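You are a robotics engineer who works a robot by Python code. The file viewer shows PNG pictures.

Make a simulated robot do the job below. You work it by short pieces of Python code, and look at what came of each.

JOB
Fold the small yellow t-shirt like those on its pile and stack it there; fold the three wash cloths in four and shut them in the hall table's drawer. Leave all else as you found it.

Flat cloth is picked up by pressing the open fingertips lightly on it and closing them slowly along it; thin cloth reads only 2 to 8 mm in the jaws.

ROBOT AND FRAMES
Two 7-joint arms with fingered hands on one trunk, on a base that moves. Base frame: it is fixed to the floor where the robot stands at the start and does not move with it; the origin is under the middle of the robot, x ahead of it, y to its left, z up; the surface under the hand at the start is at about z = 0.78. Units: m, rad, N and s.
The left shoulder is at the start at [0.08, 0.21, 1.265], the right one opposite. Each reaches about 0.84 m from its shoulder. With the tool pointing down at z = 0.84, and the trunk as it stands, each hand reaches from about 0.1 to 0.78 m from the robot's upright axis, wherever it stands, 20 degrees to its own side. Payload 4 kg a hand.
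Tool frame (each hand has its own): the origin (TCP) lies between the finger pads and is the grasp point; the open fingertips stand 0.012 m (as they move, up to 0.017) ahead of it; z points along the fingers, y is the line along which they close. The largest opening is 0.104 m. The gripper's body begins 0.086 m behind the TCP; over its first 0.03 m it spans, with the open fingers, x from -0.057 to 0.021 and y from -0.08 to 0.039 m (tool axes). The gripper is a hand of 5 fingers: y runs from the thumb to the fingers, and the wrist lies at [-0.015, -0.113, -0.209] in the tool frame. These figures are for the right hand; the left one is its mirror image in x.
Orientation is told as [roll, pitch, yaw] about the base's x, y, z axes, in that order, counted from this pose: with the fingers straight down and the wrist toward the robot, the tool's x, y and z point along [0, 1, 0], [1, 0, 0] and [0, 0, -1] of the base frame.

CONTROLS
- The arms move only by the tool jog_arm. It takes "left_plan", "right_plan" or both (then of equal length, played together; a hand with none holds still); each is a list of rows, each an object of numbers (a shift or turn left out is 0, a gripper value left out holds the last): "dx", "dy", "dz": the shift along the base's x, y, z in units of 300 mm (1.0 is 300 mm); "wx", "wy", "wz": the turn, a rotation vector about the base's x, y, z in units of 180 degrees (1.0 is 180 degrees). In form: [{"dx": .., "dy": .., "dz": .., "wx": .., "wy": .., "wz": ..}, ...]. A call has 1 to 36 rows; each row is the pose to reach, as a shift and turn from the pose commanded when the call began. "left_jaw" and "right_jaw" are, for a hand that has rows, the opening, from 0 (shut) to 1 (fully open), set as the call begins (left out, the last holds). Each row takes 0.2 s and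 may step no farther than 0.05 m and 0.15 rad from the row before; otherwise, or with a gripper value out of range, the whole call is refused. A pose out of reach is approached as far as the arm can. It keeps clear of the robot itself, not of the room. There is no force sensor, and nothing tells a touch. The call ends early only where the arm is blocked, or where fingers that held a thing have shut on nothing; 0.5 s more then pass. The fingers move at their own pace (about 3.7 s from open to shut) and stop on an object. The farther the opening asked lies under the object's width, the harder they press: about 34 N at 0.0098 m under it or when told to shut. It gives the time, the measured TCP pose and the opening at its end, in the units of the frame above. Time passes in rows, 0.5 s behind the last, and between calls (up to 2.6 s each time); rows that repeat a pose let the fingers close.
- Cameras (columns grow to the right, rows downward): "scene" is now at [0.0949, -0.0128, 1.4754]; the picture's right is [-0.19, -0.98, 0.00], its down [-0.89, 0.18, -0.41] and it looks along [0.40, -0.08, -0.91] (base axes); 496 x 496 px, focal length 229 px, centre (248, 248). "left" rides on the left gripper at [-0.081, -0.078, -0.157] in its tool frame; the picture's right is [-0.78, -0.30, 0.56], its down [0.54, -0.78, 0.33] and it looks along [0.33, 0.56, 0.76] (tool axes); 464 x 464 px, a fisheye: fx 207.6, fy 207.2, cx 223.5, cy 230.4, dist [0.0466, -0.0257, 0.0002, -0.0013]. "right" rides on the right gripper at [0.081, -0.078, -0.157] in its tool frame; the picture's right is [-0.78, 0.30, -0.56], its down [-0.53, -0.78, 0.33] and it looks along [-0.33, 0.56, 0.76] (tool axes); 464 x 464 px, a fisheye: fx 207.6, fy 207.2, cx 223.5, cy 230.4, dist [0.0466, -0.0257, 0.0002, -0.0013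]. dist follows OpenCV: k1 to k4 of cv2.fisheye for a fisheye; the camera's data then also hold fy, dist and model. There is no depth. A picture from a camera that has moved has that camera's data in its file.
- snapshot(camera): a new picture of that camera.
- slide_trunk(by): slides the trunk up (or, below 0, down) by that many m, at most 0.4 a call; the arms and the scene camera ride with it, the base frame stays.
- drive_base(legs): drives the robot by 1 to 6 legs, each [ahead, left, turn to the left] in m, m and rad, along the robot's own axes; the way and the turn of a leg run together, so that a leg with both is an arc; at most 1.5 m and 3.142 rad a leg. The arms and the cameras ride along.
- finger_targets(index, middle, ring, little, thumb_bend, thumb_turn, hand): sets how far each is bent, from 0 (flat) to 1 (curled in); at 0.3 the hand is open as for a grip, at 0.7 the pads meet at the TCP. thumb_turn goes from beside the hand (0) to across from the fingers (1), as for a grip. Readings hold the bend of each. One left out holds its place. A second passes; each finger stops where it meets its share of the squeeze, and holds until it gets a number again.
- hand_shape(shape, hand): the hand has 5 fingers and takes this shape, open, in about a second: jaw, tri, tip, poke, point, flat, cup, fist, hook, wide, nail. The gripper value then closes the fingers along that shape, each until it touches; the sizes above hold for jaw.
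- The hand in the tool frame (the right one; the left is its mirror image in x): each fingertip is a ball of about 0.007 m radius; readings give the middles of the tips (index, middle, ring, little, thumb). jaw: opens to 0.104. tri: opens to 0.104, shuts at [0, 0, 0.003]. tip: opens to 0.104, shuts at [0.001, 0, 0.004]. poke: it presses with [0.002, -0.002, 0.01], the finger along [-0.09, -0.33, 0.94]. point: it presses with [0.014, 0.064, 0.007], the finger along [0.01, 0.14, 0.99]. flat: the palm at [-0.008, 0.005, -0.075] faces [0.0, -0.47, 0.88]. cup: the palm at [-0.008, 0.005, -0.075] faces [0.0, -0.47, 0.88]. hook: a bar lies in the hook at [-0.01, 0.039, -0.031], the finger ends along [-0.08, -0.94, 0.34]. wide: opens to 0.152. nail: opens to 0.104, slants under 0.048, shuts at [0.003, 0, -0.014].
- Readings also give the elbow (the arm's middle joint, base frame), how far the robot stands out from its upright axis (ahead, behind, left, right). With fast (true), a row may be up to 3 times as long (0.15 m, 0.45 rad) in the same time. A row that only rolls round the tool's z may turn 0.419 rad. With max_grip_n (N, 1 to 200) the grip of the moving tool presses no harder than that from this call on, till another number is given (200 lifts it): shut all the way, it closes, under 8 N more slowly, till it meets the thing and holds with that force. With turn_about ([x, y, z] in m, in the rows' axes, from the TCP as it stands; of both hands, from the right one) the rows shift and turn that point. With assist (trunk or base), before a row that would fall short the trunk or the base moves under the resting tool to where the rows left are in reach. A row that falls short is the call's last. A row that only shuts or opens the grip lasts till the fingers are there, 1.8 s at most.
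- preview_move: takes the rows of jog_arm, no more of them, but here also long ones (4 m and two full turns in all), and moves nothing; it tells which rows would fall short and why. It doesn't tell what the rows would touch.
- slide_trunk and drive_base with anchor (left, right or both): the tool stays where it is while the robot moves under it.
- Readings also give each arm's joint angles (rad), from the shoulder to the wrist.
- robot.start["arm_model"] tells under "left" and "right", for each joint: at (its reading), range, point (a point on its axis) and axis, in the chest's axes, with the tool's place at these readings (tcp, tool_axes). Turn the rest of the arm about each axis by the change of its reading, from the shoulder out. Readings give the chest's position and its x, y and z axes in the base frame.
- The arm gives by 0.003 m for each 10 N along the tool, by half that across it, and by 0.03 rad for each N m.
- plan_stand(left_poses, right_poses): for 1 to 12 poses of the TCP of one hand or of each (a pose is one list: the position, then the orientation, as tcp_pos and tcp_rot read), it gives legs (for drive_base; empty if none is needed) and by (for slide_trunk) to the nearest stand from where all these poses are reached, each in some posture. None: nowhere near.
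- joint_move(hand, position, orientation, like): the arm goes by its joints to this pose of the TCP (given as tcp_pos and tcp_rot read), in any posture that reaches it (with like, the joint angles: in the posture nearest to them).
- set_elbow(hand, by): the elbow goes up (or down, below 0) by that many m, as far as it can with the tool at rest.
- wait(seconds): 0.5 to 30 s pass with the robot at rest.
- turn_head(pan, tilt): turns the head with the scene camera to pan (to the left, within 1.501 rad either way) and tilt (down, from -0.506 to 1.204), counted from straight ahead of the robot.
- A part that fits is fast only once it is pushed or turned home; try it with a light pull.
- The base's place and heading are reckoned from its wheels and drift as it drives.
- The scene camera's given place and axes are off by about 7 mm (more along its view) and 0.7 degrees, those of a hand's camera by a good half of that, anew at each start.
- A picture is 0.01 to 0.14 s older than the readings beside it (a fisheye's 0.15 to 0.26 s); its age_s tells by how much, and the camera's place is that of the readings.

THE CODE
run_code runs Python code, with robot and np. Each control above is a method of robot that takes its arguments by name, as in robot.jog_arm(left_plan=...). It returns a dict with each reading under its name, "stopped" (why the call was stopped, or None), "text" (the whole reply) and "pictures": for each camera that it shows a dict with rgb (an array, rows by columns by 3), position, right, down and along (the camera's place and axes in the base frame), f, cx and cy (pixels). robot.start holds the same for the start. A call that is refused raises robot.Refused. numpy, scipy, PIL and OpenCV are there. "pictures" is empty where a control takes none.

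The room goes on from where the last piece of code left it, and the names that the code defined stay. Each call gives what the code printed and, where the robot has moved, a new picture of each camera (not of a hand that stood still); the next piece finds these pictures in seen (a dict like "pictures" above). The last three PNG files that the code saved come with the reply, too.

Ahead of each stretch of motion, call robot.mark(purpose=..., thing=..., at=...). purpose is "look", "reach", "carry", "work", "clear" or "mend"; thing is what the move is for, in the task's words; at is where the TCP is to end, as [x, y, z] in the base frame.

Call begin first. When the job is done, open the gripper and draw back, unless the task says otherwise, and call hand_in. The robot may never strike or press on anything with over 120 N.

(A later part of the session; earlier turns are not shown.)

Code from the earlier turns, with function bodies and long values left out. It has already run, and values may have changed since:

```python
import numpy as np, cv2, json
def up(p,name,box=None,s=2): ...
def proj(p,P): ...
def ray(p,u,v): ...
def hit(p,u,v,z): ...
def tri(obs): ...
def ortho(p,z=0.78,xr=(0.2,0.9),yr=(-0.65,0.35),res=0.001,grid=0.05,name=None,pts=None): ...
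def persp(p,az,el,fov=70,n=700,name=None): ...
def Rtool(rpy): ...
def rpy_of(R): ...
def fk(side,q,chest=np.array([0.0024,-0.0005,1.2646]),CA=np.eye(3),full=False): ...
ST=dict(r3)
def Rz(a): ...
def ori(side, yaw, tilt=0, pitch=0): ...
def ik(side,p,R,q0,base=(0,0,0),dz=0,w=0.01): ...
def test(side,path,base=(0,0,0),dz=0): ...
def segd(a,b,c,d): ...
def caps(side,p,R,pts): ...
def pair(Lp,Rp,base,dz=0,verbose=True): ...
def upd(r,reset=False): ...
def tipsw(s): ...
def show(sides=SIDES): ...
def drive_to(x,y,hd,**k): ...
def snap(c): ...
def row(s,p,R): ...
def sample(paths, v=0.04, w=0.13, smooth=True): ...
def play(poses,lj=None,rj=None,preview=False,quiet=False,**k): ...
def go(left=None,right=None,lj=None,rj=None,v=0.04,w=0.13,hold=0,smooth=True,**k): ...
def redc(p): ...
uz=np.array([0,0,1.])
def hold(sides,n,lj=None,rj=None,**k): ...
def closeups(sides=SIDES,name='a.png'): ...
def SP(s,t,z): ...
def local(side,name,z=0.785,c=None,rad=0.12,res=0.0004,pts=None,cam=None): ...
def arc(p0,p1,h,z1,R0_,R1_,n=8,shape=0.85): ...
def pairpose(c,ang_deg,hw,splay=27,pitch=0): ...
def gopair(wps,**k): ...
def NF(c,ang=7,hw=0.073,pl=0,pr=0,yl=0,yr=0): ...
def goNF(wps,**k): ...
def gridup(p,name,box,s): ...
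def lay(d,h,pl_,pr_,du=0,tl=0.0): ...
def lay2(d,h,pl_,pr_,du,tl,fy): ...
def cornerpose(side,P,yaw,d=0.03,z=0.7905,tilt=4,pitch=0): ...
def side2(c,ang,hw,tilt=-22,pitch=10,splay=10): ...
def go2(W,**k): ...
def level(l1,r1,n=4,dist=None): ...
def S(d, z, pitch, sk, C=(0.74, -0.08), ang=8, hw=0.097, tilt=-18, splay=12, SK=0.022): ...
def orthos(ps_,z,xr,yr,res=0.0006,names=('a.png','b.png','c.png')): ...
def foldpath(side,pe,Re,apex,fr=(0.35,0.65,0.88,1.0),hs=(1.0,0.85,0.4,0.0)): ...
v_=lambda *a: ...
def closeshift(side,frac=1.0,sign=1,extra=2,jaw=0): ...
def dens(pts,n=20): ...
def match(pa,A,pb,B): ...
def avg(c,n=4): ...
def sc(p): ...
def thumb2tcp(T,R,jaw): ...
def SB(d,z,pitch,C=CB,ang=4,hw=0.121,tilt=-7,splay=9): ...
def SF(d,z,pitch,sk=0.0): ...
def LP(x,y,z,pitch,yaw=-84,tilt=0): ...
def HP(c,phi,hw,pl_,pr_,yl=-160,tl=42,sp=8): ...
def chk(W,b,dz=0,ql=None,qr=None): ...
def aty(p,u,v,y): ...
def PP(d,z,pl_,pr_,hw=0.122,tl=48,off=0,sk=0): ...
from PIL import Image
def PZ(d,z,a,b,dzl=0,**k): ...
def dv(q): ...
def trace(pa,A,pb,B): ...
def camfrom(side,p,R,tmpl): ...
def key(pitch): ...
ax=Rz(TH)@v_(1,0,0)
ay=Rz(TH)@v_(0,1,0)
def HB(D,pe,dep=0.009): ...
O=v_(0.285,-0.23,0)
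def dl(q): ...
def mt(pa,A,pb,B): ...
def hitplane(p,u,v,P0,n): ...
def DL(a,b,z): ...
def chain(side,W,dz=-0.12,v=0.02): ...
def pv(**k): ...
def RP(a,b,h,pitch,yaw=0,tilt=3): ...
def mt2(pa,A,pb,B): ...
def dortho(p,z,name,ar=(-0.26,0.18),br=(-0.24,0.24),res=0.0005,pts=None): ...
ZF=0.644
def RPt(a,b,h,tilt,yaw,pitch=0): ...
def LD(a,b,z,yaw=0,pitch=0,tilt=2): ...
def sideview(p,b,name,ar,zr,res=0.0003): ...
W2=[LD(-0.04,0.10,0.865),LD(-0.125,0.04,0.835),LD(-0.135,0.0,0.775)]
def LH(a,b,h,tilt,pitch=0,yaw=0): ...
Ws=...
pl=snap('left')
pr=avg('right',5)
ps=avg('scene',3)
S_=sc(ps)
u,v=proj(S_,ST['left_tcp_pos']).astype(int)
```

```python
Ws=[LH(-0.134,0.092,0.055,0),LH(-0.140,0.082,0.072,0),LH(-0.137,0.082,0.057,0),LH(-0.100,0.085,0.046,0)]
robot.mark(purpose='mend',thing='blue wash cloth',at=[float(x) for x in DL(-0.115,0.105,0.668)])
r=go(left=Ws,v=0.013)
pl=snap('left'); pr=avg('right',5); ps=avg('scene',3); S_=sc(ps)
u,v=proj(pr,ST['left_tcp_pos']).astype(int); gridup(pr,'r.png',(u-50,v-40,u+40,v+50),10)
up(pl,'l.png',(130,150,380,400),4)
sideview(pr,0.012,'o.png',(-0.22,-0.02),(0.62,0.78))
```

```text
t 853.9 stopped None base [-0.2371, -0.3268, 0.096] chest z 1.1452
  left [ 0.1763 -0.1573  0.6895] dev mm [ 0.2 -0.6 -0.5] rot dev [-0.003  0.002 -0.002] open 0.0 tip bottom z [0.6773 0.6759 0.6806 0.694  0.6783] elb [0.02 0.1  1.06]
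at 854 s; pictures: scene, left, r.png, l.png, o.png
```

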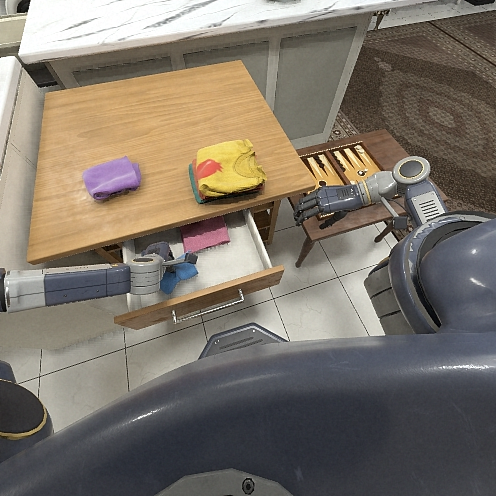

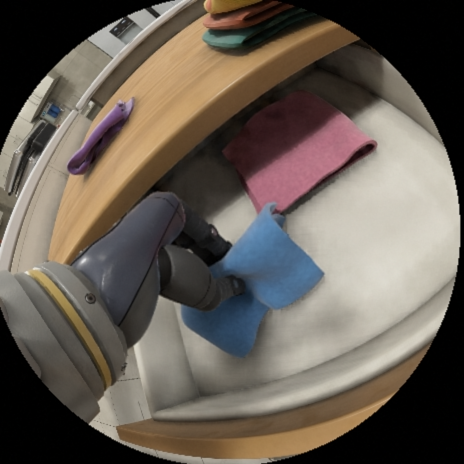

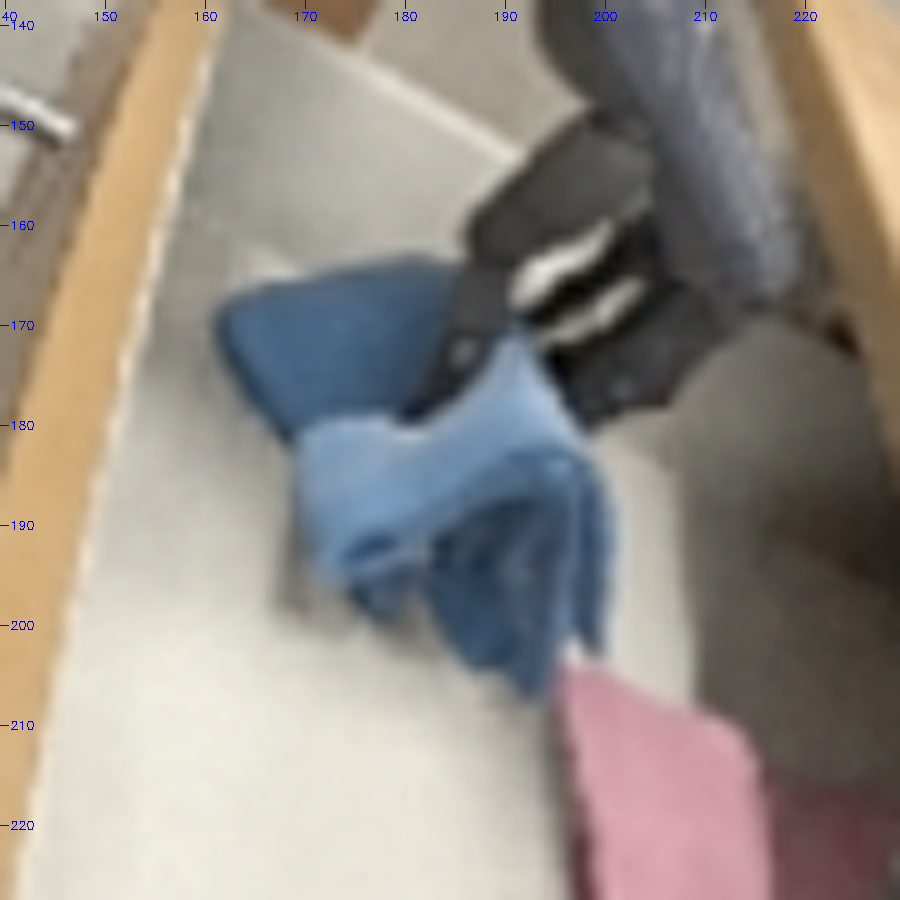

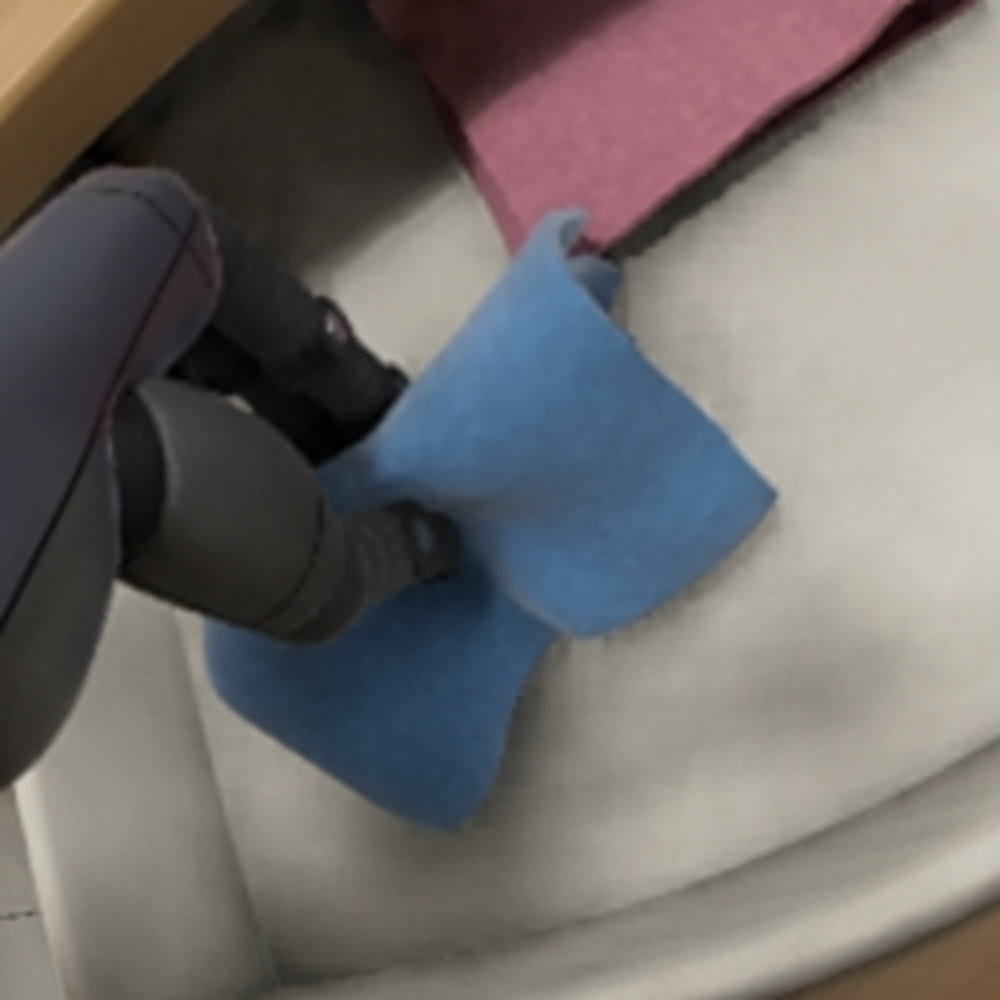

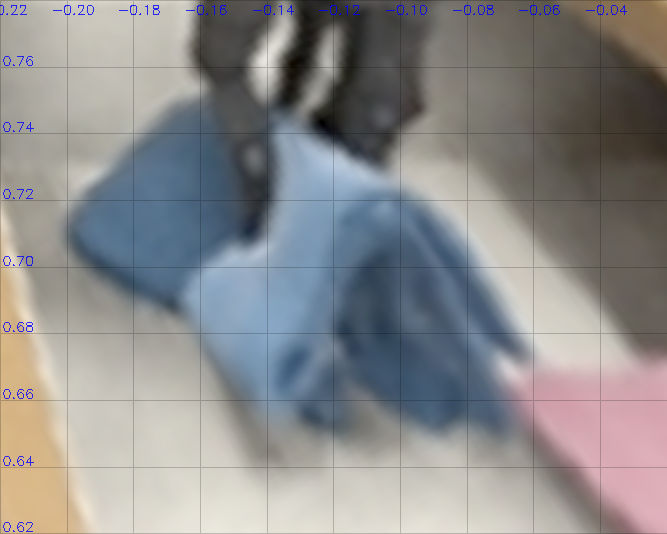

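```python
Ws=[LH(-0.099,0.097,0.036,0),LH(-0.101,0.112,0.0255,1)]
robot.mark(purpose='carry',thing='blue wash cloth',at=[float(x) for x in Ws[-1][0]])
r=go(left=Ws,v=0.011)
pl=snap('left'); pr=avg('right',5); ps=avg('scene',3); S_=sc(ps)
u,v=proj(pr,ST['left_tcp_pos']).astype(int); gridup(pr,'r.png',(u-50,v-40,u+40,v+50),10)
up(pl,'l.png',(130,150,380,400),4)
```

```text
t 855.2 stopped None base [-0.2371, -0.3269, 0.096] chest z 1.146
  left [ 0.173  -0.134   0.6744] dev mm [ 0.9 -4.   4.9] rot dev [-0.008 -0.003 -0.007] open 0.0 tip bottom z [0.6621 0.6609 0.6659 0.6794 0.6632] elb [0.   0.11 1.05]
at 855 s; pictures: scene, left, r.png, l.png
```

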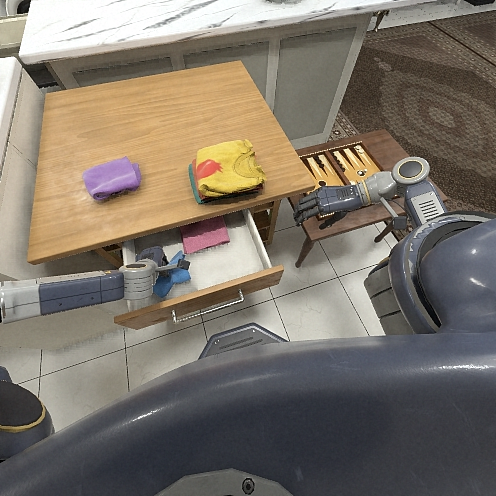

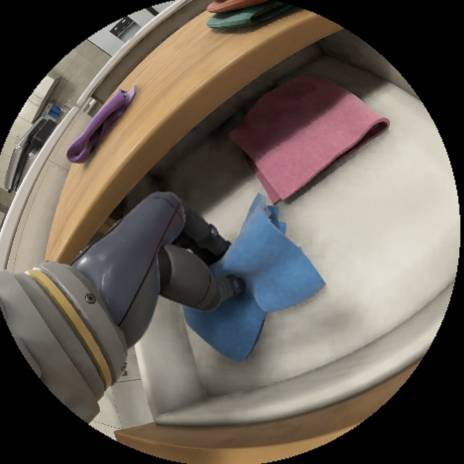

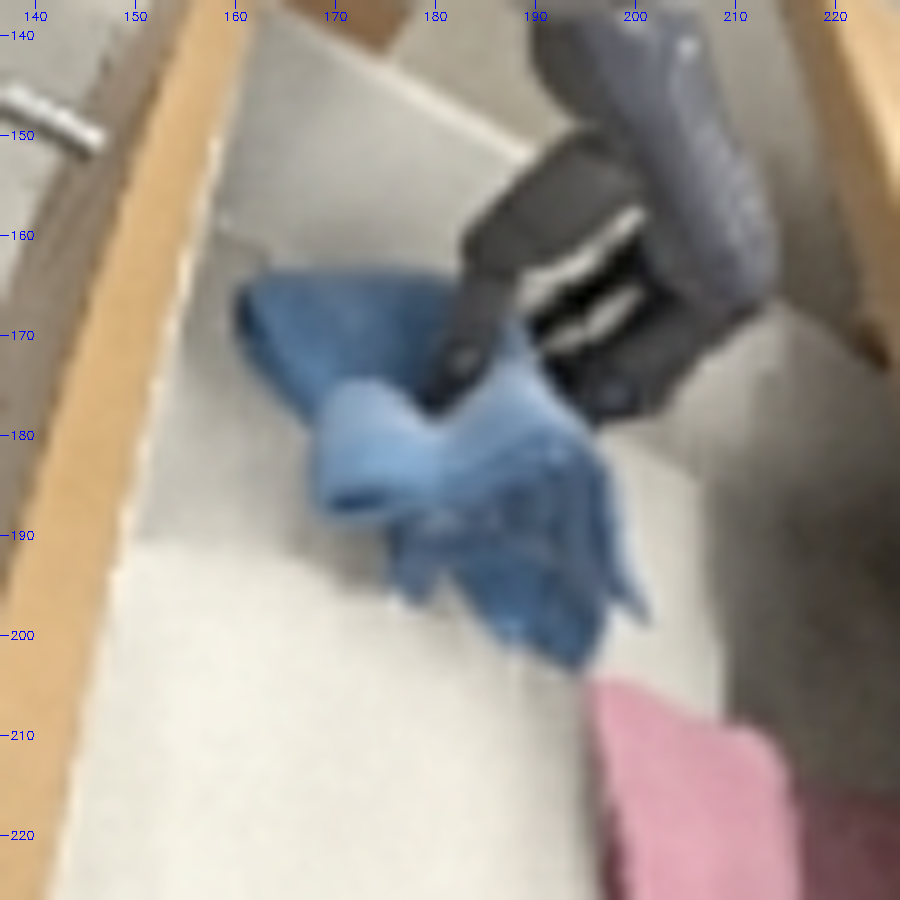

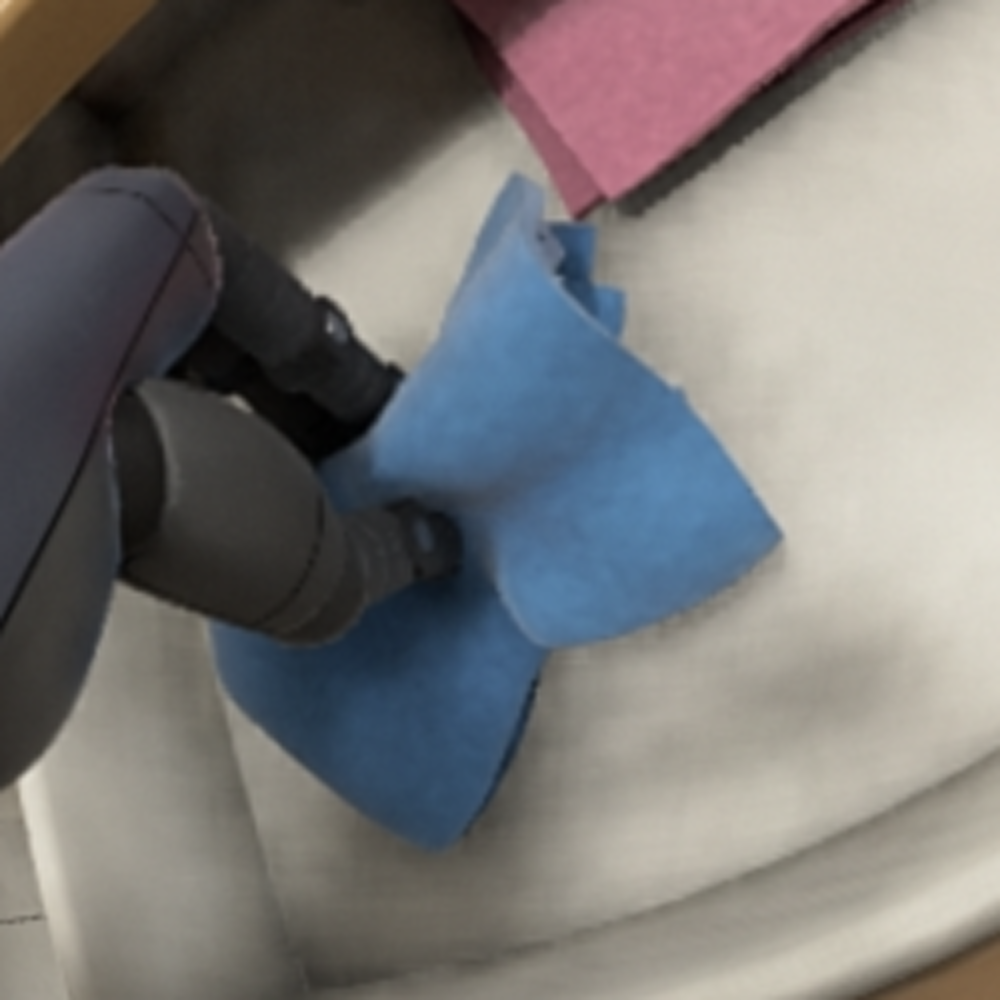

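```python
Wk=[RP(-0.13,-0.22,0.15,28,yaw=-17,tilt=0),RP(-0.075,-0.115,0.075,32,yaw=-20,tilt=0)]
pv(right=Wk)
pq=camfrom('right',*Wk[-1],pr); print(dl(pq['position']),proj(pq,[DL(-0.16,0.04,0.65),DL(-0.1,0.04,0.66),DL(-0.05,0.04,0.65)]).round())
Rk=Wk[-1][1]
for q in [(-0.015,-0.113,-0.209),(0.021,-0.08,-0.086),(-0.057,-0.08,-0.116),(-0.058,0.06,-0.08),(0,-0.045,0.0)]: print(dl(Wk[-1][0]+Rk@np.array(q)))
```

```text
8 every row is in reach
[-0.202 -0.228  0.81 ] [[117. 199.]
 [156. 209.]
 [179. 225.]]
[-0.132 -0.314  0.836]
[-0.134 -0.214  0.75 ]
[-0.066 -0.256  0.775]
[-0.018 -0.127  0.819]
[-0.088 -0.151  0.695]
at 855 s; pictures: scene
```

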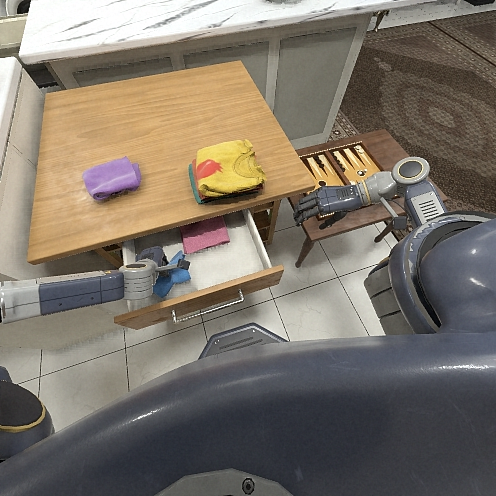

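```python
Wk=[RP(-0.14,-0.21,0.15,28,yaw=-12,tilt=0),RP(-0.105,-0.085,0.07,34,yaw=-10,tilt=0)]
pq=camfrom('right',*Wk[-1],pr); print(dl(pq['position']),proj(pq,[DL(-0.16,0.04,0.65),DL(-0.1,0.04,0.66),DL(-0.05,0.04,0.65)]).round())
robot.mark(purpose='look',thing='blue wash cloth',at=[float(x) for x in Wk[-1][0]])
r=go(right=Wk,v=0.035)
pr=avg('right',5); gridup(pr,'r.png',(120,130,240,250),8)
sideview(pr,0.04,'o.png',(-0.21,-0.02),(0.63,0.77),res=0.0002)
```

```text
[-0.211 -0.222  0.8  ] [[149. 221.]
 [187. 235.]
 [209. 252.]]
t 857.4 stopped None base [-0.2371, -0.3268, 0.096] chest z 1.1454
  right [ 0.1904 -0.3267  0.7135] dev mm [ 0.3 -0.5 -0.5] rot dev [ 0.002  0.003 -0.005] open 0.0629 tip bottom z [0.7257 0.7249 0.729  0.7404 0.6815] elb [-0.09 -0.65  0.88]
at 857 s; pictures: scene, right, r.png, o.png
```

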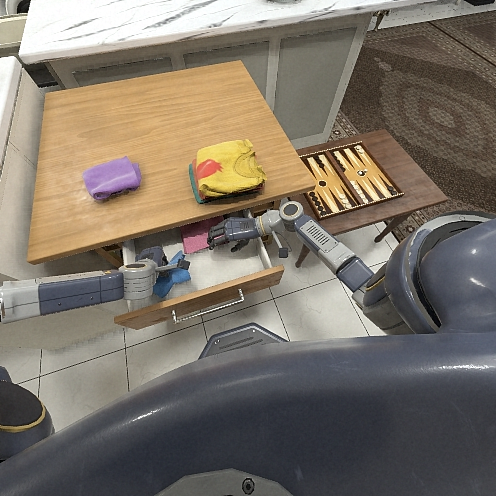

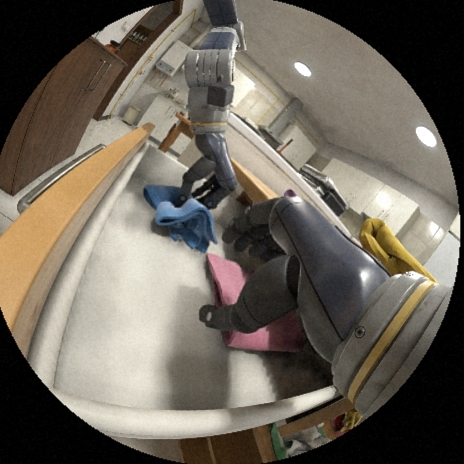

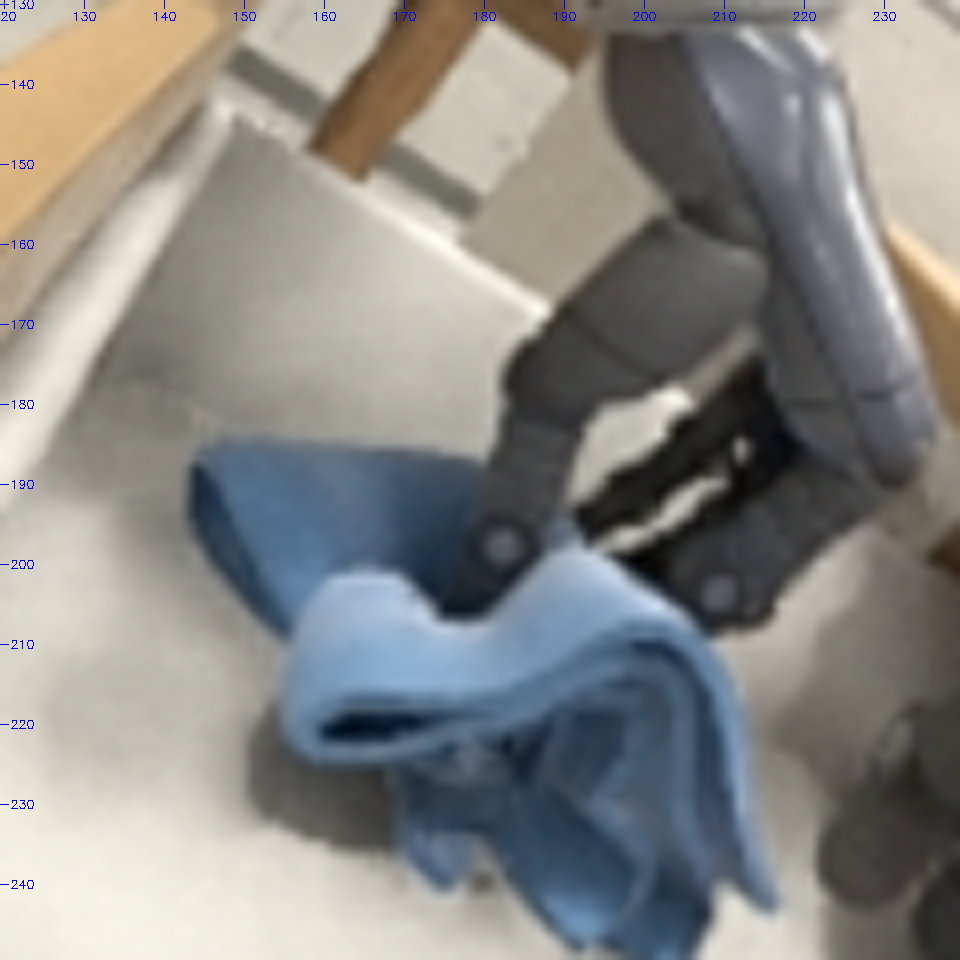

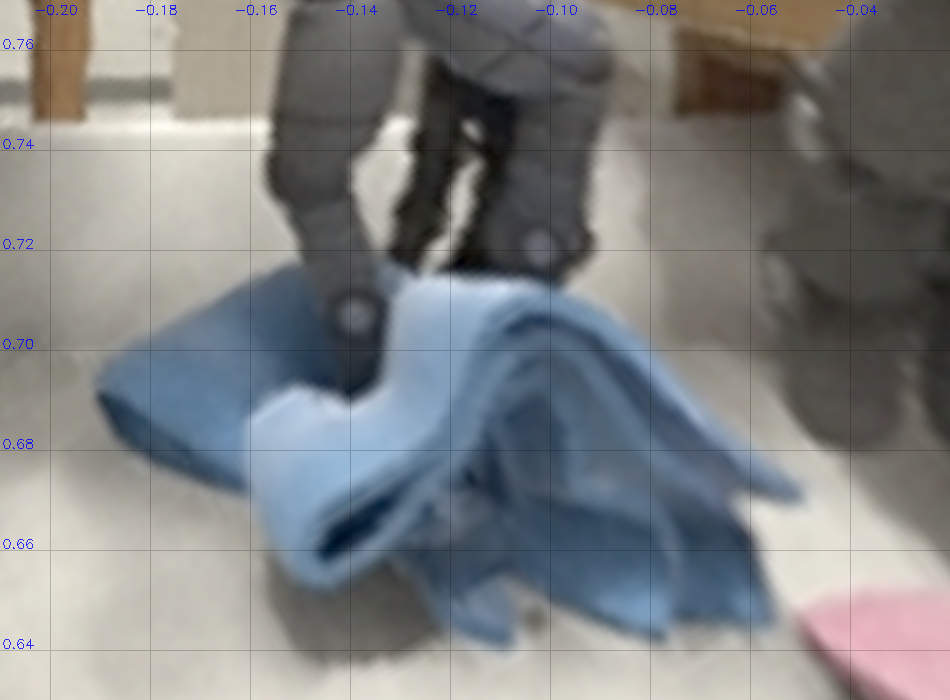

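```python
pl=avg('left',3)
dortho(pl,0.65,'l.png',ar=(-0.24,0.16),br=(-0.22,0.24))
print(dl(ST['left_tcp_pos']))
print('fold near-left',dl(tri([(pl,241,361),(pr,144,188)])[0]),'upper tube end',dl(tri([(pl,325,284),(pr,158,223)])[0]),'far2',dl(tri([(pl,279,206),(pr,205,249)])[0]),'far4',dl(tri([(pl,286,223),(pr,193,247)])[0]),'far1',dl(tri([(pl,260,194),(pr,216.5,243)])[0]))
```

```text
[-0.101  0.108  0.674]
fold near-left [-0.182  0.14   0.65 ] upper tube end [-0.149  0.038  0.656] far2 [-0.06   0.039  0.652] far4 [-0.077  0.043  0.644] far1 [-0.045  0.048  0.667]
at 857 s; pictures: l.png
```

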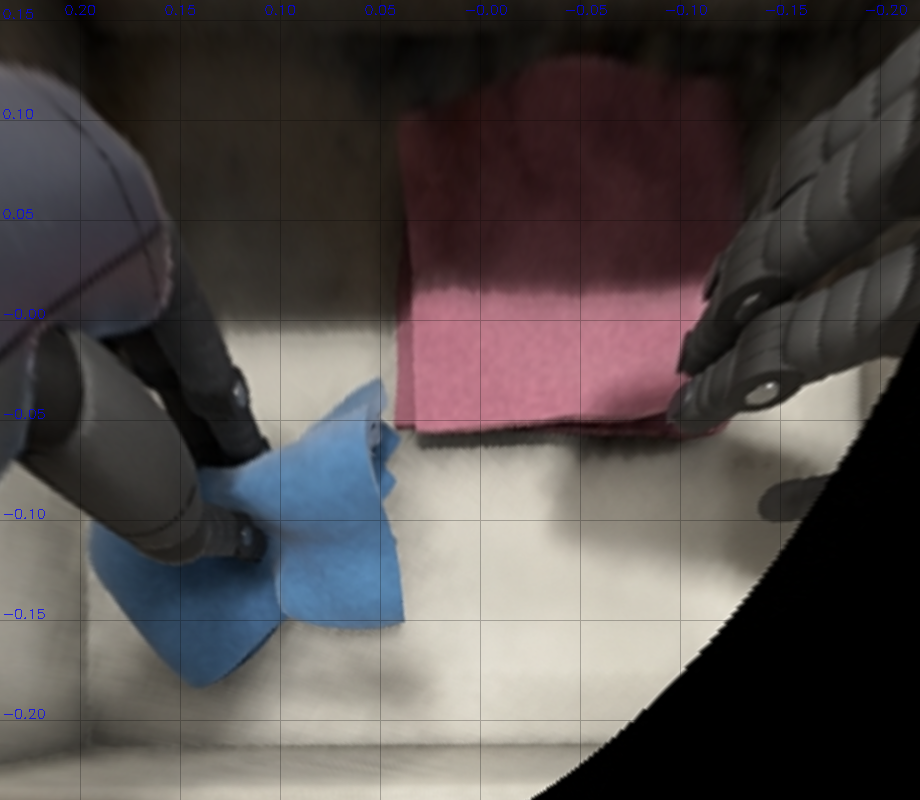

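```python
Ws=[LH(-0.112,0.112,0.06,0,3),LH(-0.127,0.117,0.076,0,6),LH(-0.122,0.119,0.058,0,10),LH(-0.097,0.12,0.044,0,15),LH(-0.06,0.121,0.032,0,20)]
pv(left=Ws)
robot.mark(purpose='mend',thing='blue wash cloth',at=[float(x) for x in Ws[-1][0]])
r=go(left=Ws,v=0.014)
pl=snap('left'); pr=avg('right',5)
gridup(pr,'r.png',(140,150,260,270),8); up(pl,'l.png',(130,150,380,400),4)
sideview(pr,0.05,'o.png',(-0.17,0.03),(0.63,0.77),res=0.0002)
```

```text
5 every row is in reach
t 860.1 stopped None base [-0.2372, -0.3268, 0.096] chest z 1.1452
  left [ 0.211  -0.1173  0.6791] dev mm [-0.9 -0.9  3.1] rot dev [-0.001  0.007 -0.006] open 0.0 tip bottom z [0.6684 0.6671 0.6713 0.6833 0.6639] elb [-0.04  0.12  1.  ]
at 860 s; pictures: scene, left, r.png, l.png, o.png
```

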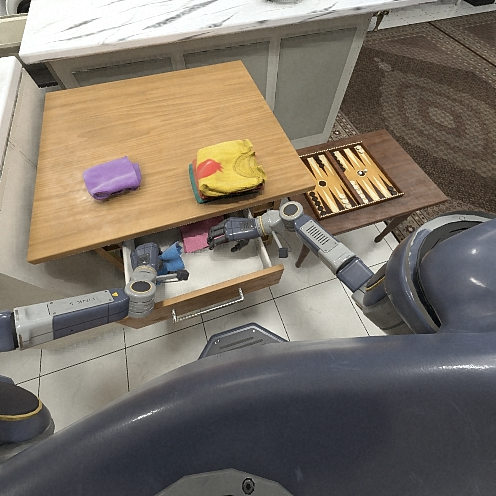

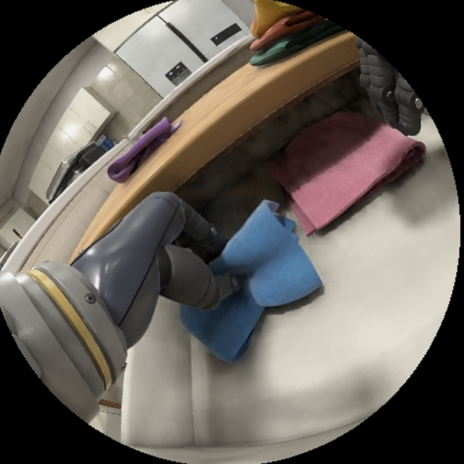

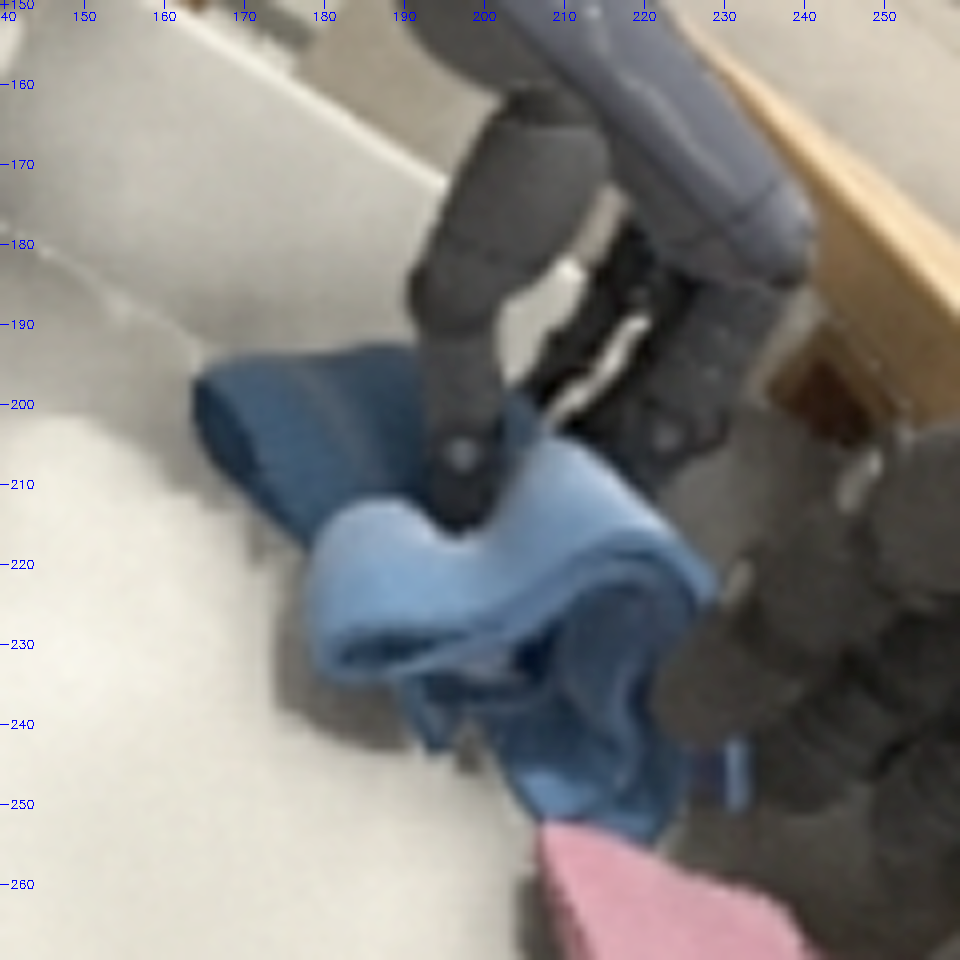

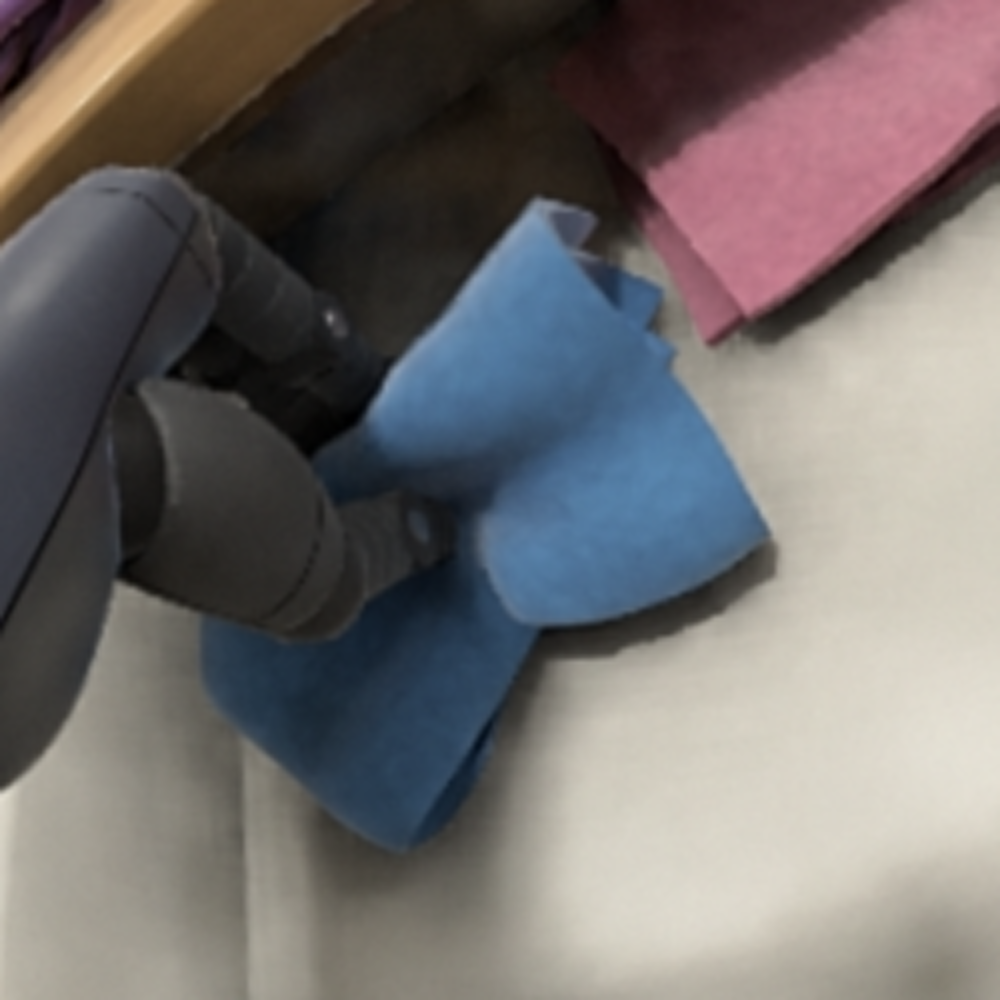

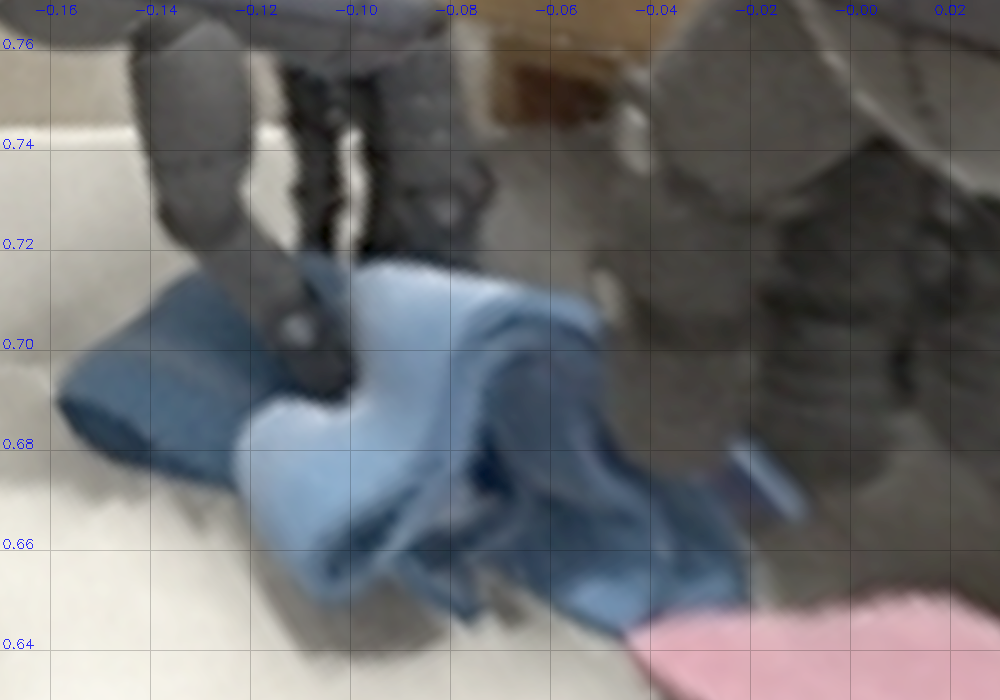

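```python
robot.mark(purpose='clear',thing='blue wash cloth',at=[float(x) for x in DL(-0.10,0.125,0.78)])
hs=[0.035,0.037,0.039,0.041,0.043,0.044,0.045,0.045,0.045,0.045]
r=play({'left':[LH(-0.063,0.121,h,0,20) for h in hs]},lj=0.62)
pr=avg('right',4); sideview(pr,0.05,'o0.png',(-0.17,0.03),(0.63,0.77),res=0.0002)
r=go(left=[LH(-0.078,0.121,0.08,0,18),LH(-0.09,0.125,0.135,0,14)],v=0.025)
pl=avg('left',3); pr=avg('right',5)
dortho(pl,0.657,'l.png',ar=(-0.24,0.16),br=(-0.22,0.24))
sideview(pr,0.05,'o.png',(-0.17,0.03),(0.63,0.77),res=0.0002)
```

```text
t 862.2 stopped None base [-0.2371, -0.3268, 0.096] chest z 1.145
  left [ 0.2088 -0.1166  0.6885] dev mm [-0.1  0.2 -0.5] rot dev [ 0.002  0.002 -0.003] open 0.0638 tip bottom z [0.6921 0.6909 0.6949 0.7075 0.6642] elb [-0.04  0.12  1.01]
t 863.5 stopped None base [-0.2371, -0.3268, 0.096] chest z 1.1454
  left [ 0.1811 -0.1153  0.7781] dev mm [-0.5  0.5 -0.9] rot dev [ 0.002 -0.003 -0.001] open 0.0634 tip bottom z [0.7778 0.7767 0.7808 0.7935 0.7576] elb [-0.04  0.15  1.07]
at 863 s; pictures: scene, left, o0.png, l.png, o.png
```

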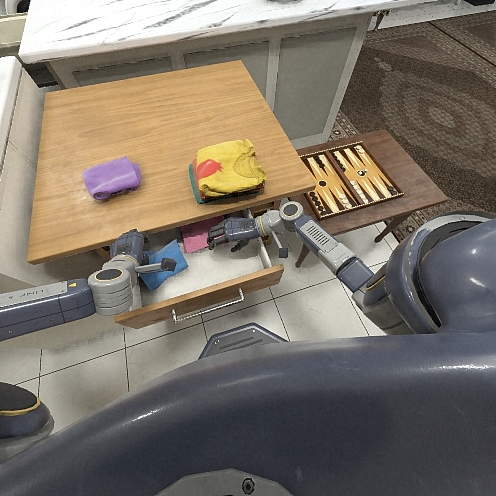

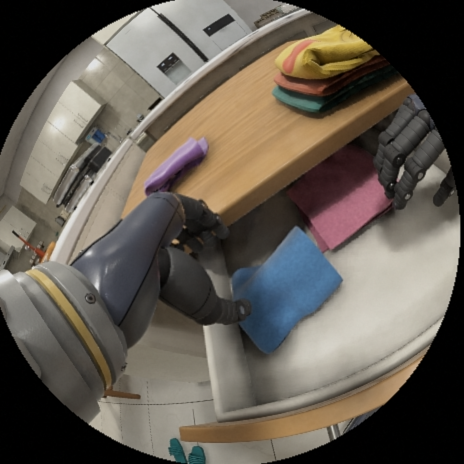

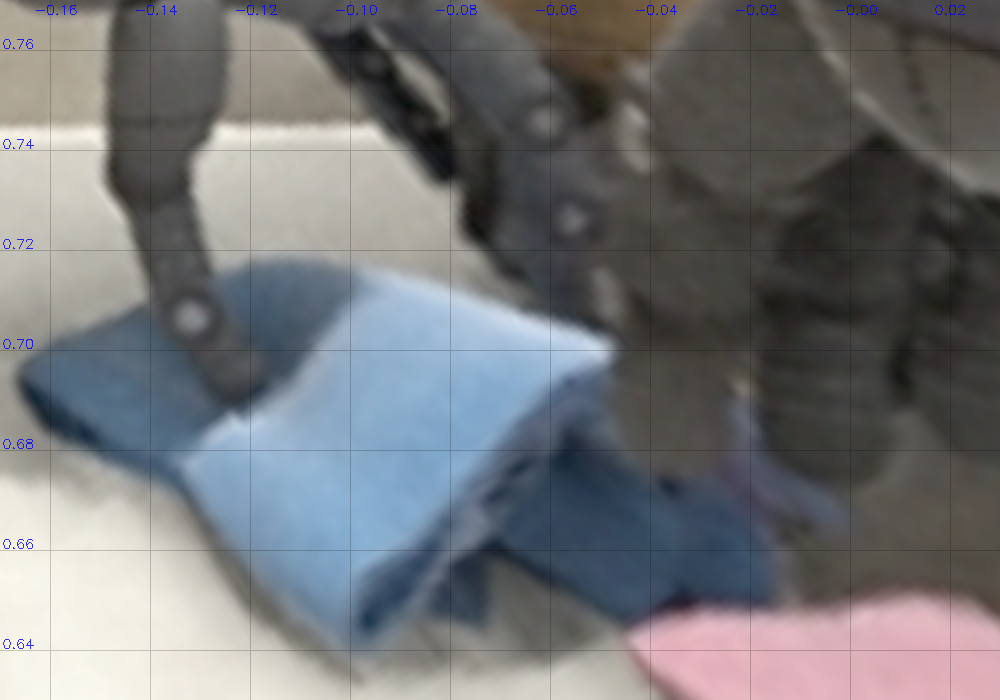

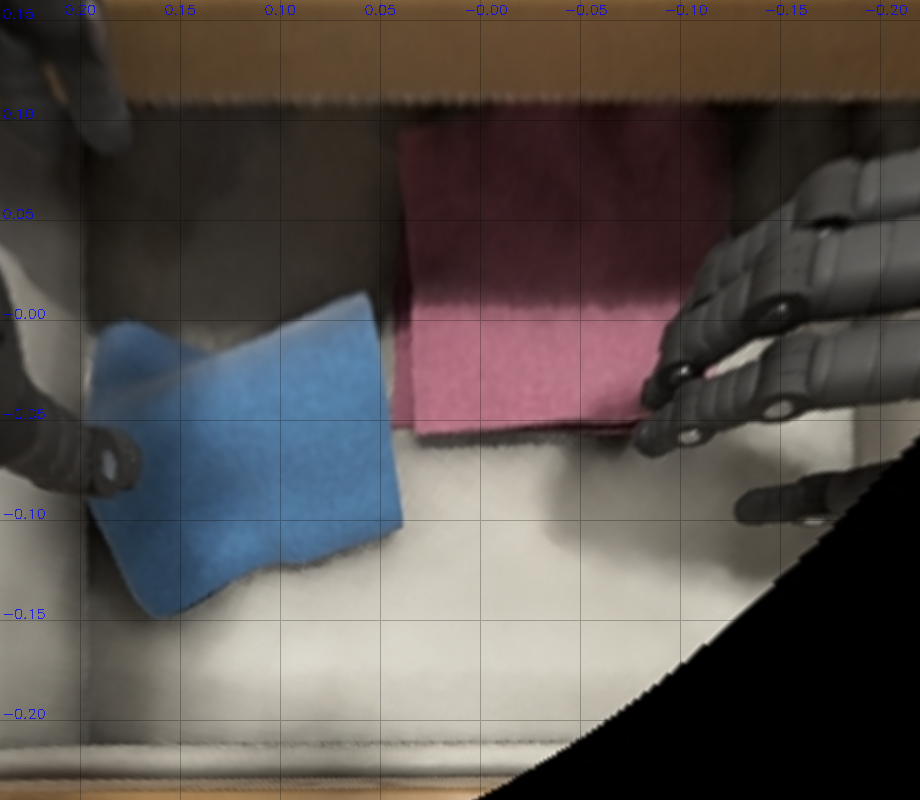

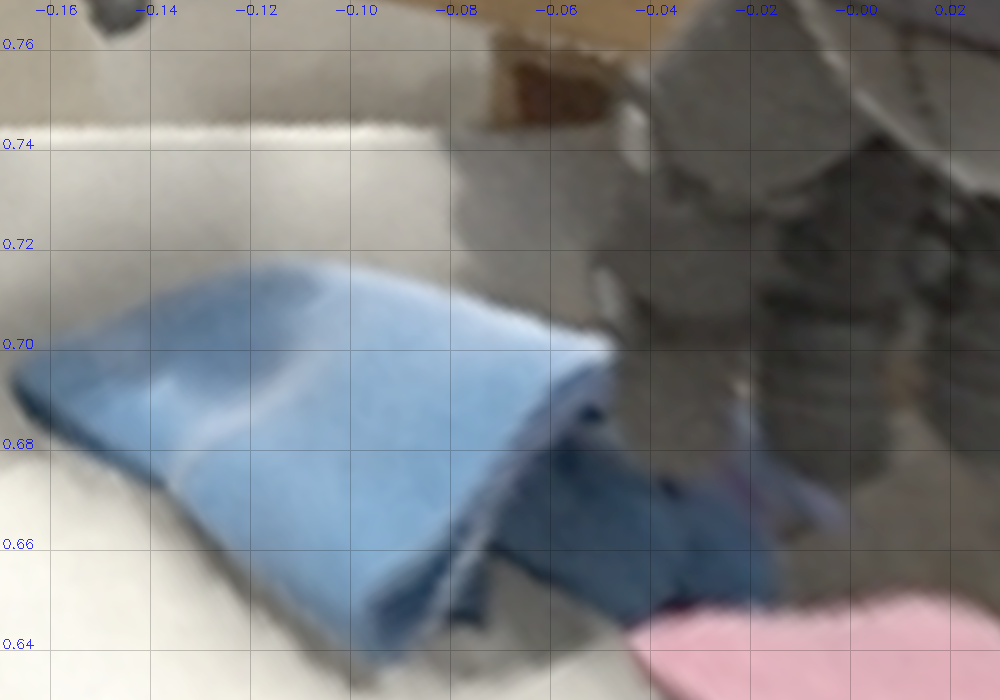

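```python
Ws=[LH(-0.095,0.105,0.075,0,2),LH(-0.093,0.097,0.024,0,-2)]
pv(left=Ws+[LH(-0.138,0.097,0.023,0,-4)])
robot.mark(purpose='mend',thing='blue wash cloth',at=[float(x) for x in DL(-0.138,0.097,0.667)])
r=go(left=[LH(-0.093,0.112,0.10,0,7)]+Ws,lj=0.08,v=[0.012,0.01,0.016])
pl=snap('left'); pr=avg('right',4); sideview(pr,0.05,'o0.png',(-0.19,0.01),(0.63,0.77),res=0.0002)
up(pl,'l.png',(130,150,380,400),4)
```

```text
5 every row is in reach
t 865.8 stopped None base [-0.2371, -0.3268, 0.097] chest z 1.1449
  left [ 0.1828 -0.1433  0.6715] dev mm [1.  0.7 3.5] rot dev [-0.001 -0.009  0.001] open 0.0084 tip bottom z [0.661  0.6609 0.6641 0.6752 0.6613] elb [-0.    0.11  1.03]
at 866 s; pictures: scene, left, o0.png, l.png
```

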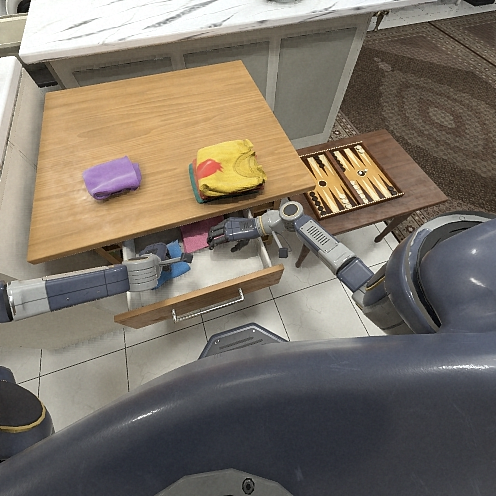

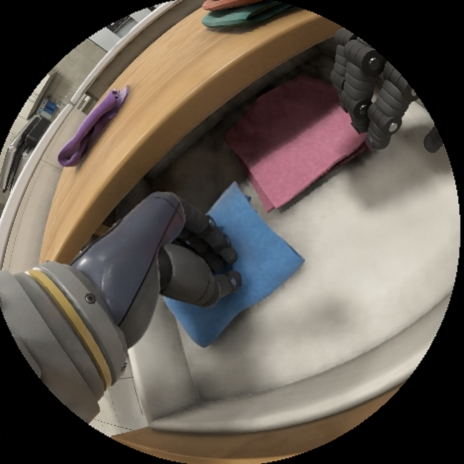

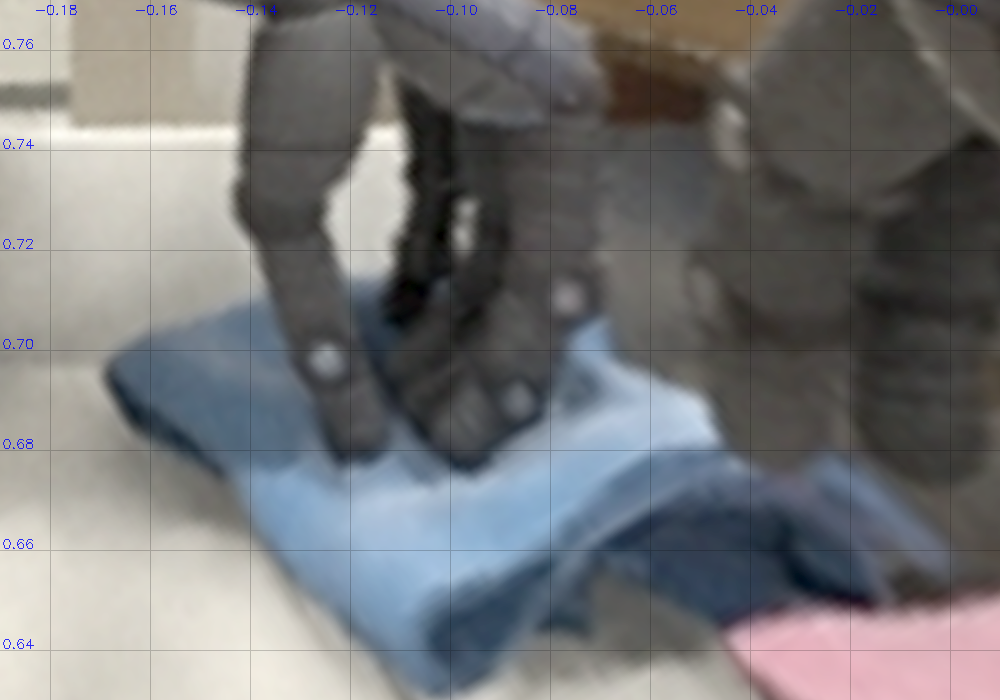

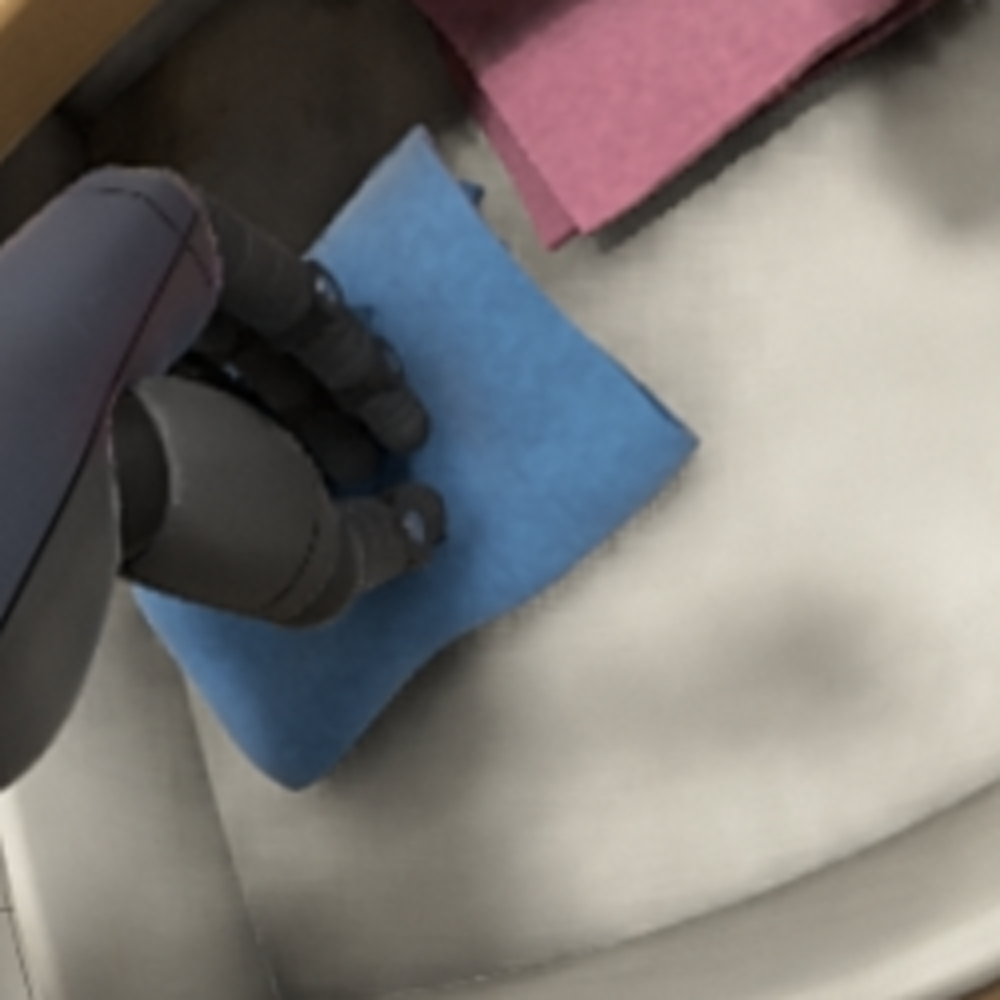

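```python
r=go(left=[LH(-0.10,0.097,0.0255,0,-2),LH(-0.134,0.097,0.0255,0,-4)],v=0.012)
pl=snap('left'); pr=avg('right',4); sideview(pr,0.05,'o0.png',(-0.19,0.01),(0.63,0.77),res=0.0002)
up(pl,'l.png',(130,130,380,380),4); gridup(pr,'r.png',(120,160,240,270),8)
```

```text
t 867.2 stopped None base [-0.2371, -0.3269, 0.096] chest z 1.1461
  left [ 0.1414 -0.1491  0.6699] dev mm [ 0.4 -0.6  0.4] rot dev [-0.003 -0.005  0.001] open 0.0079 tip bottom z [0.6564 0.658  0.662  0.673  0.6603] elb [-0.01  0.12  1.03]
at 868 s; pictures: scene, left, o0.png, l.png, r.png
```

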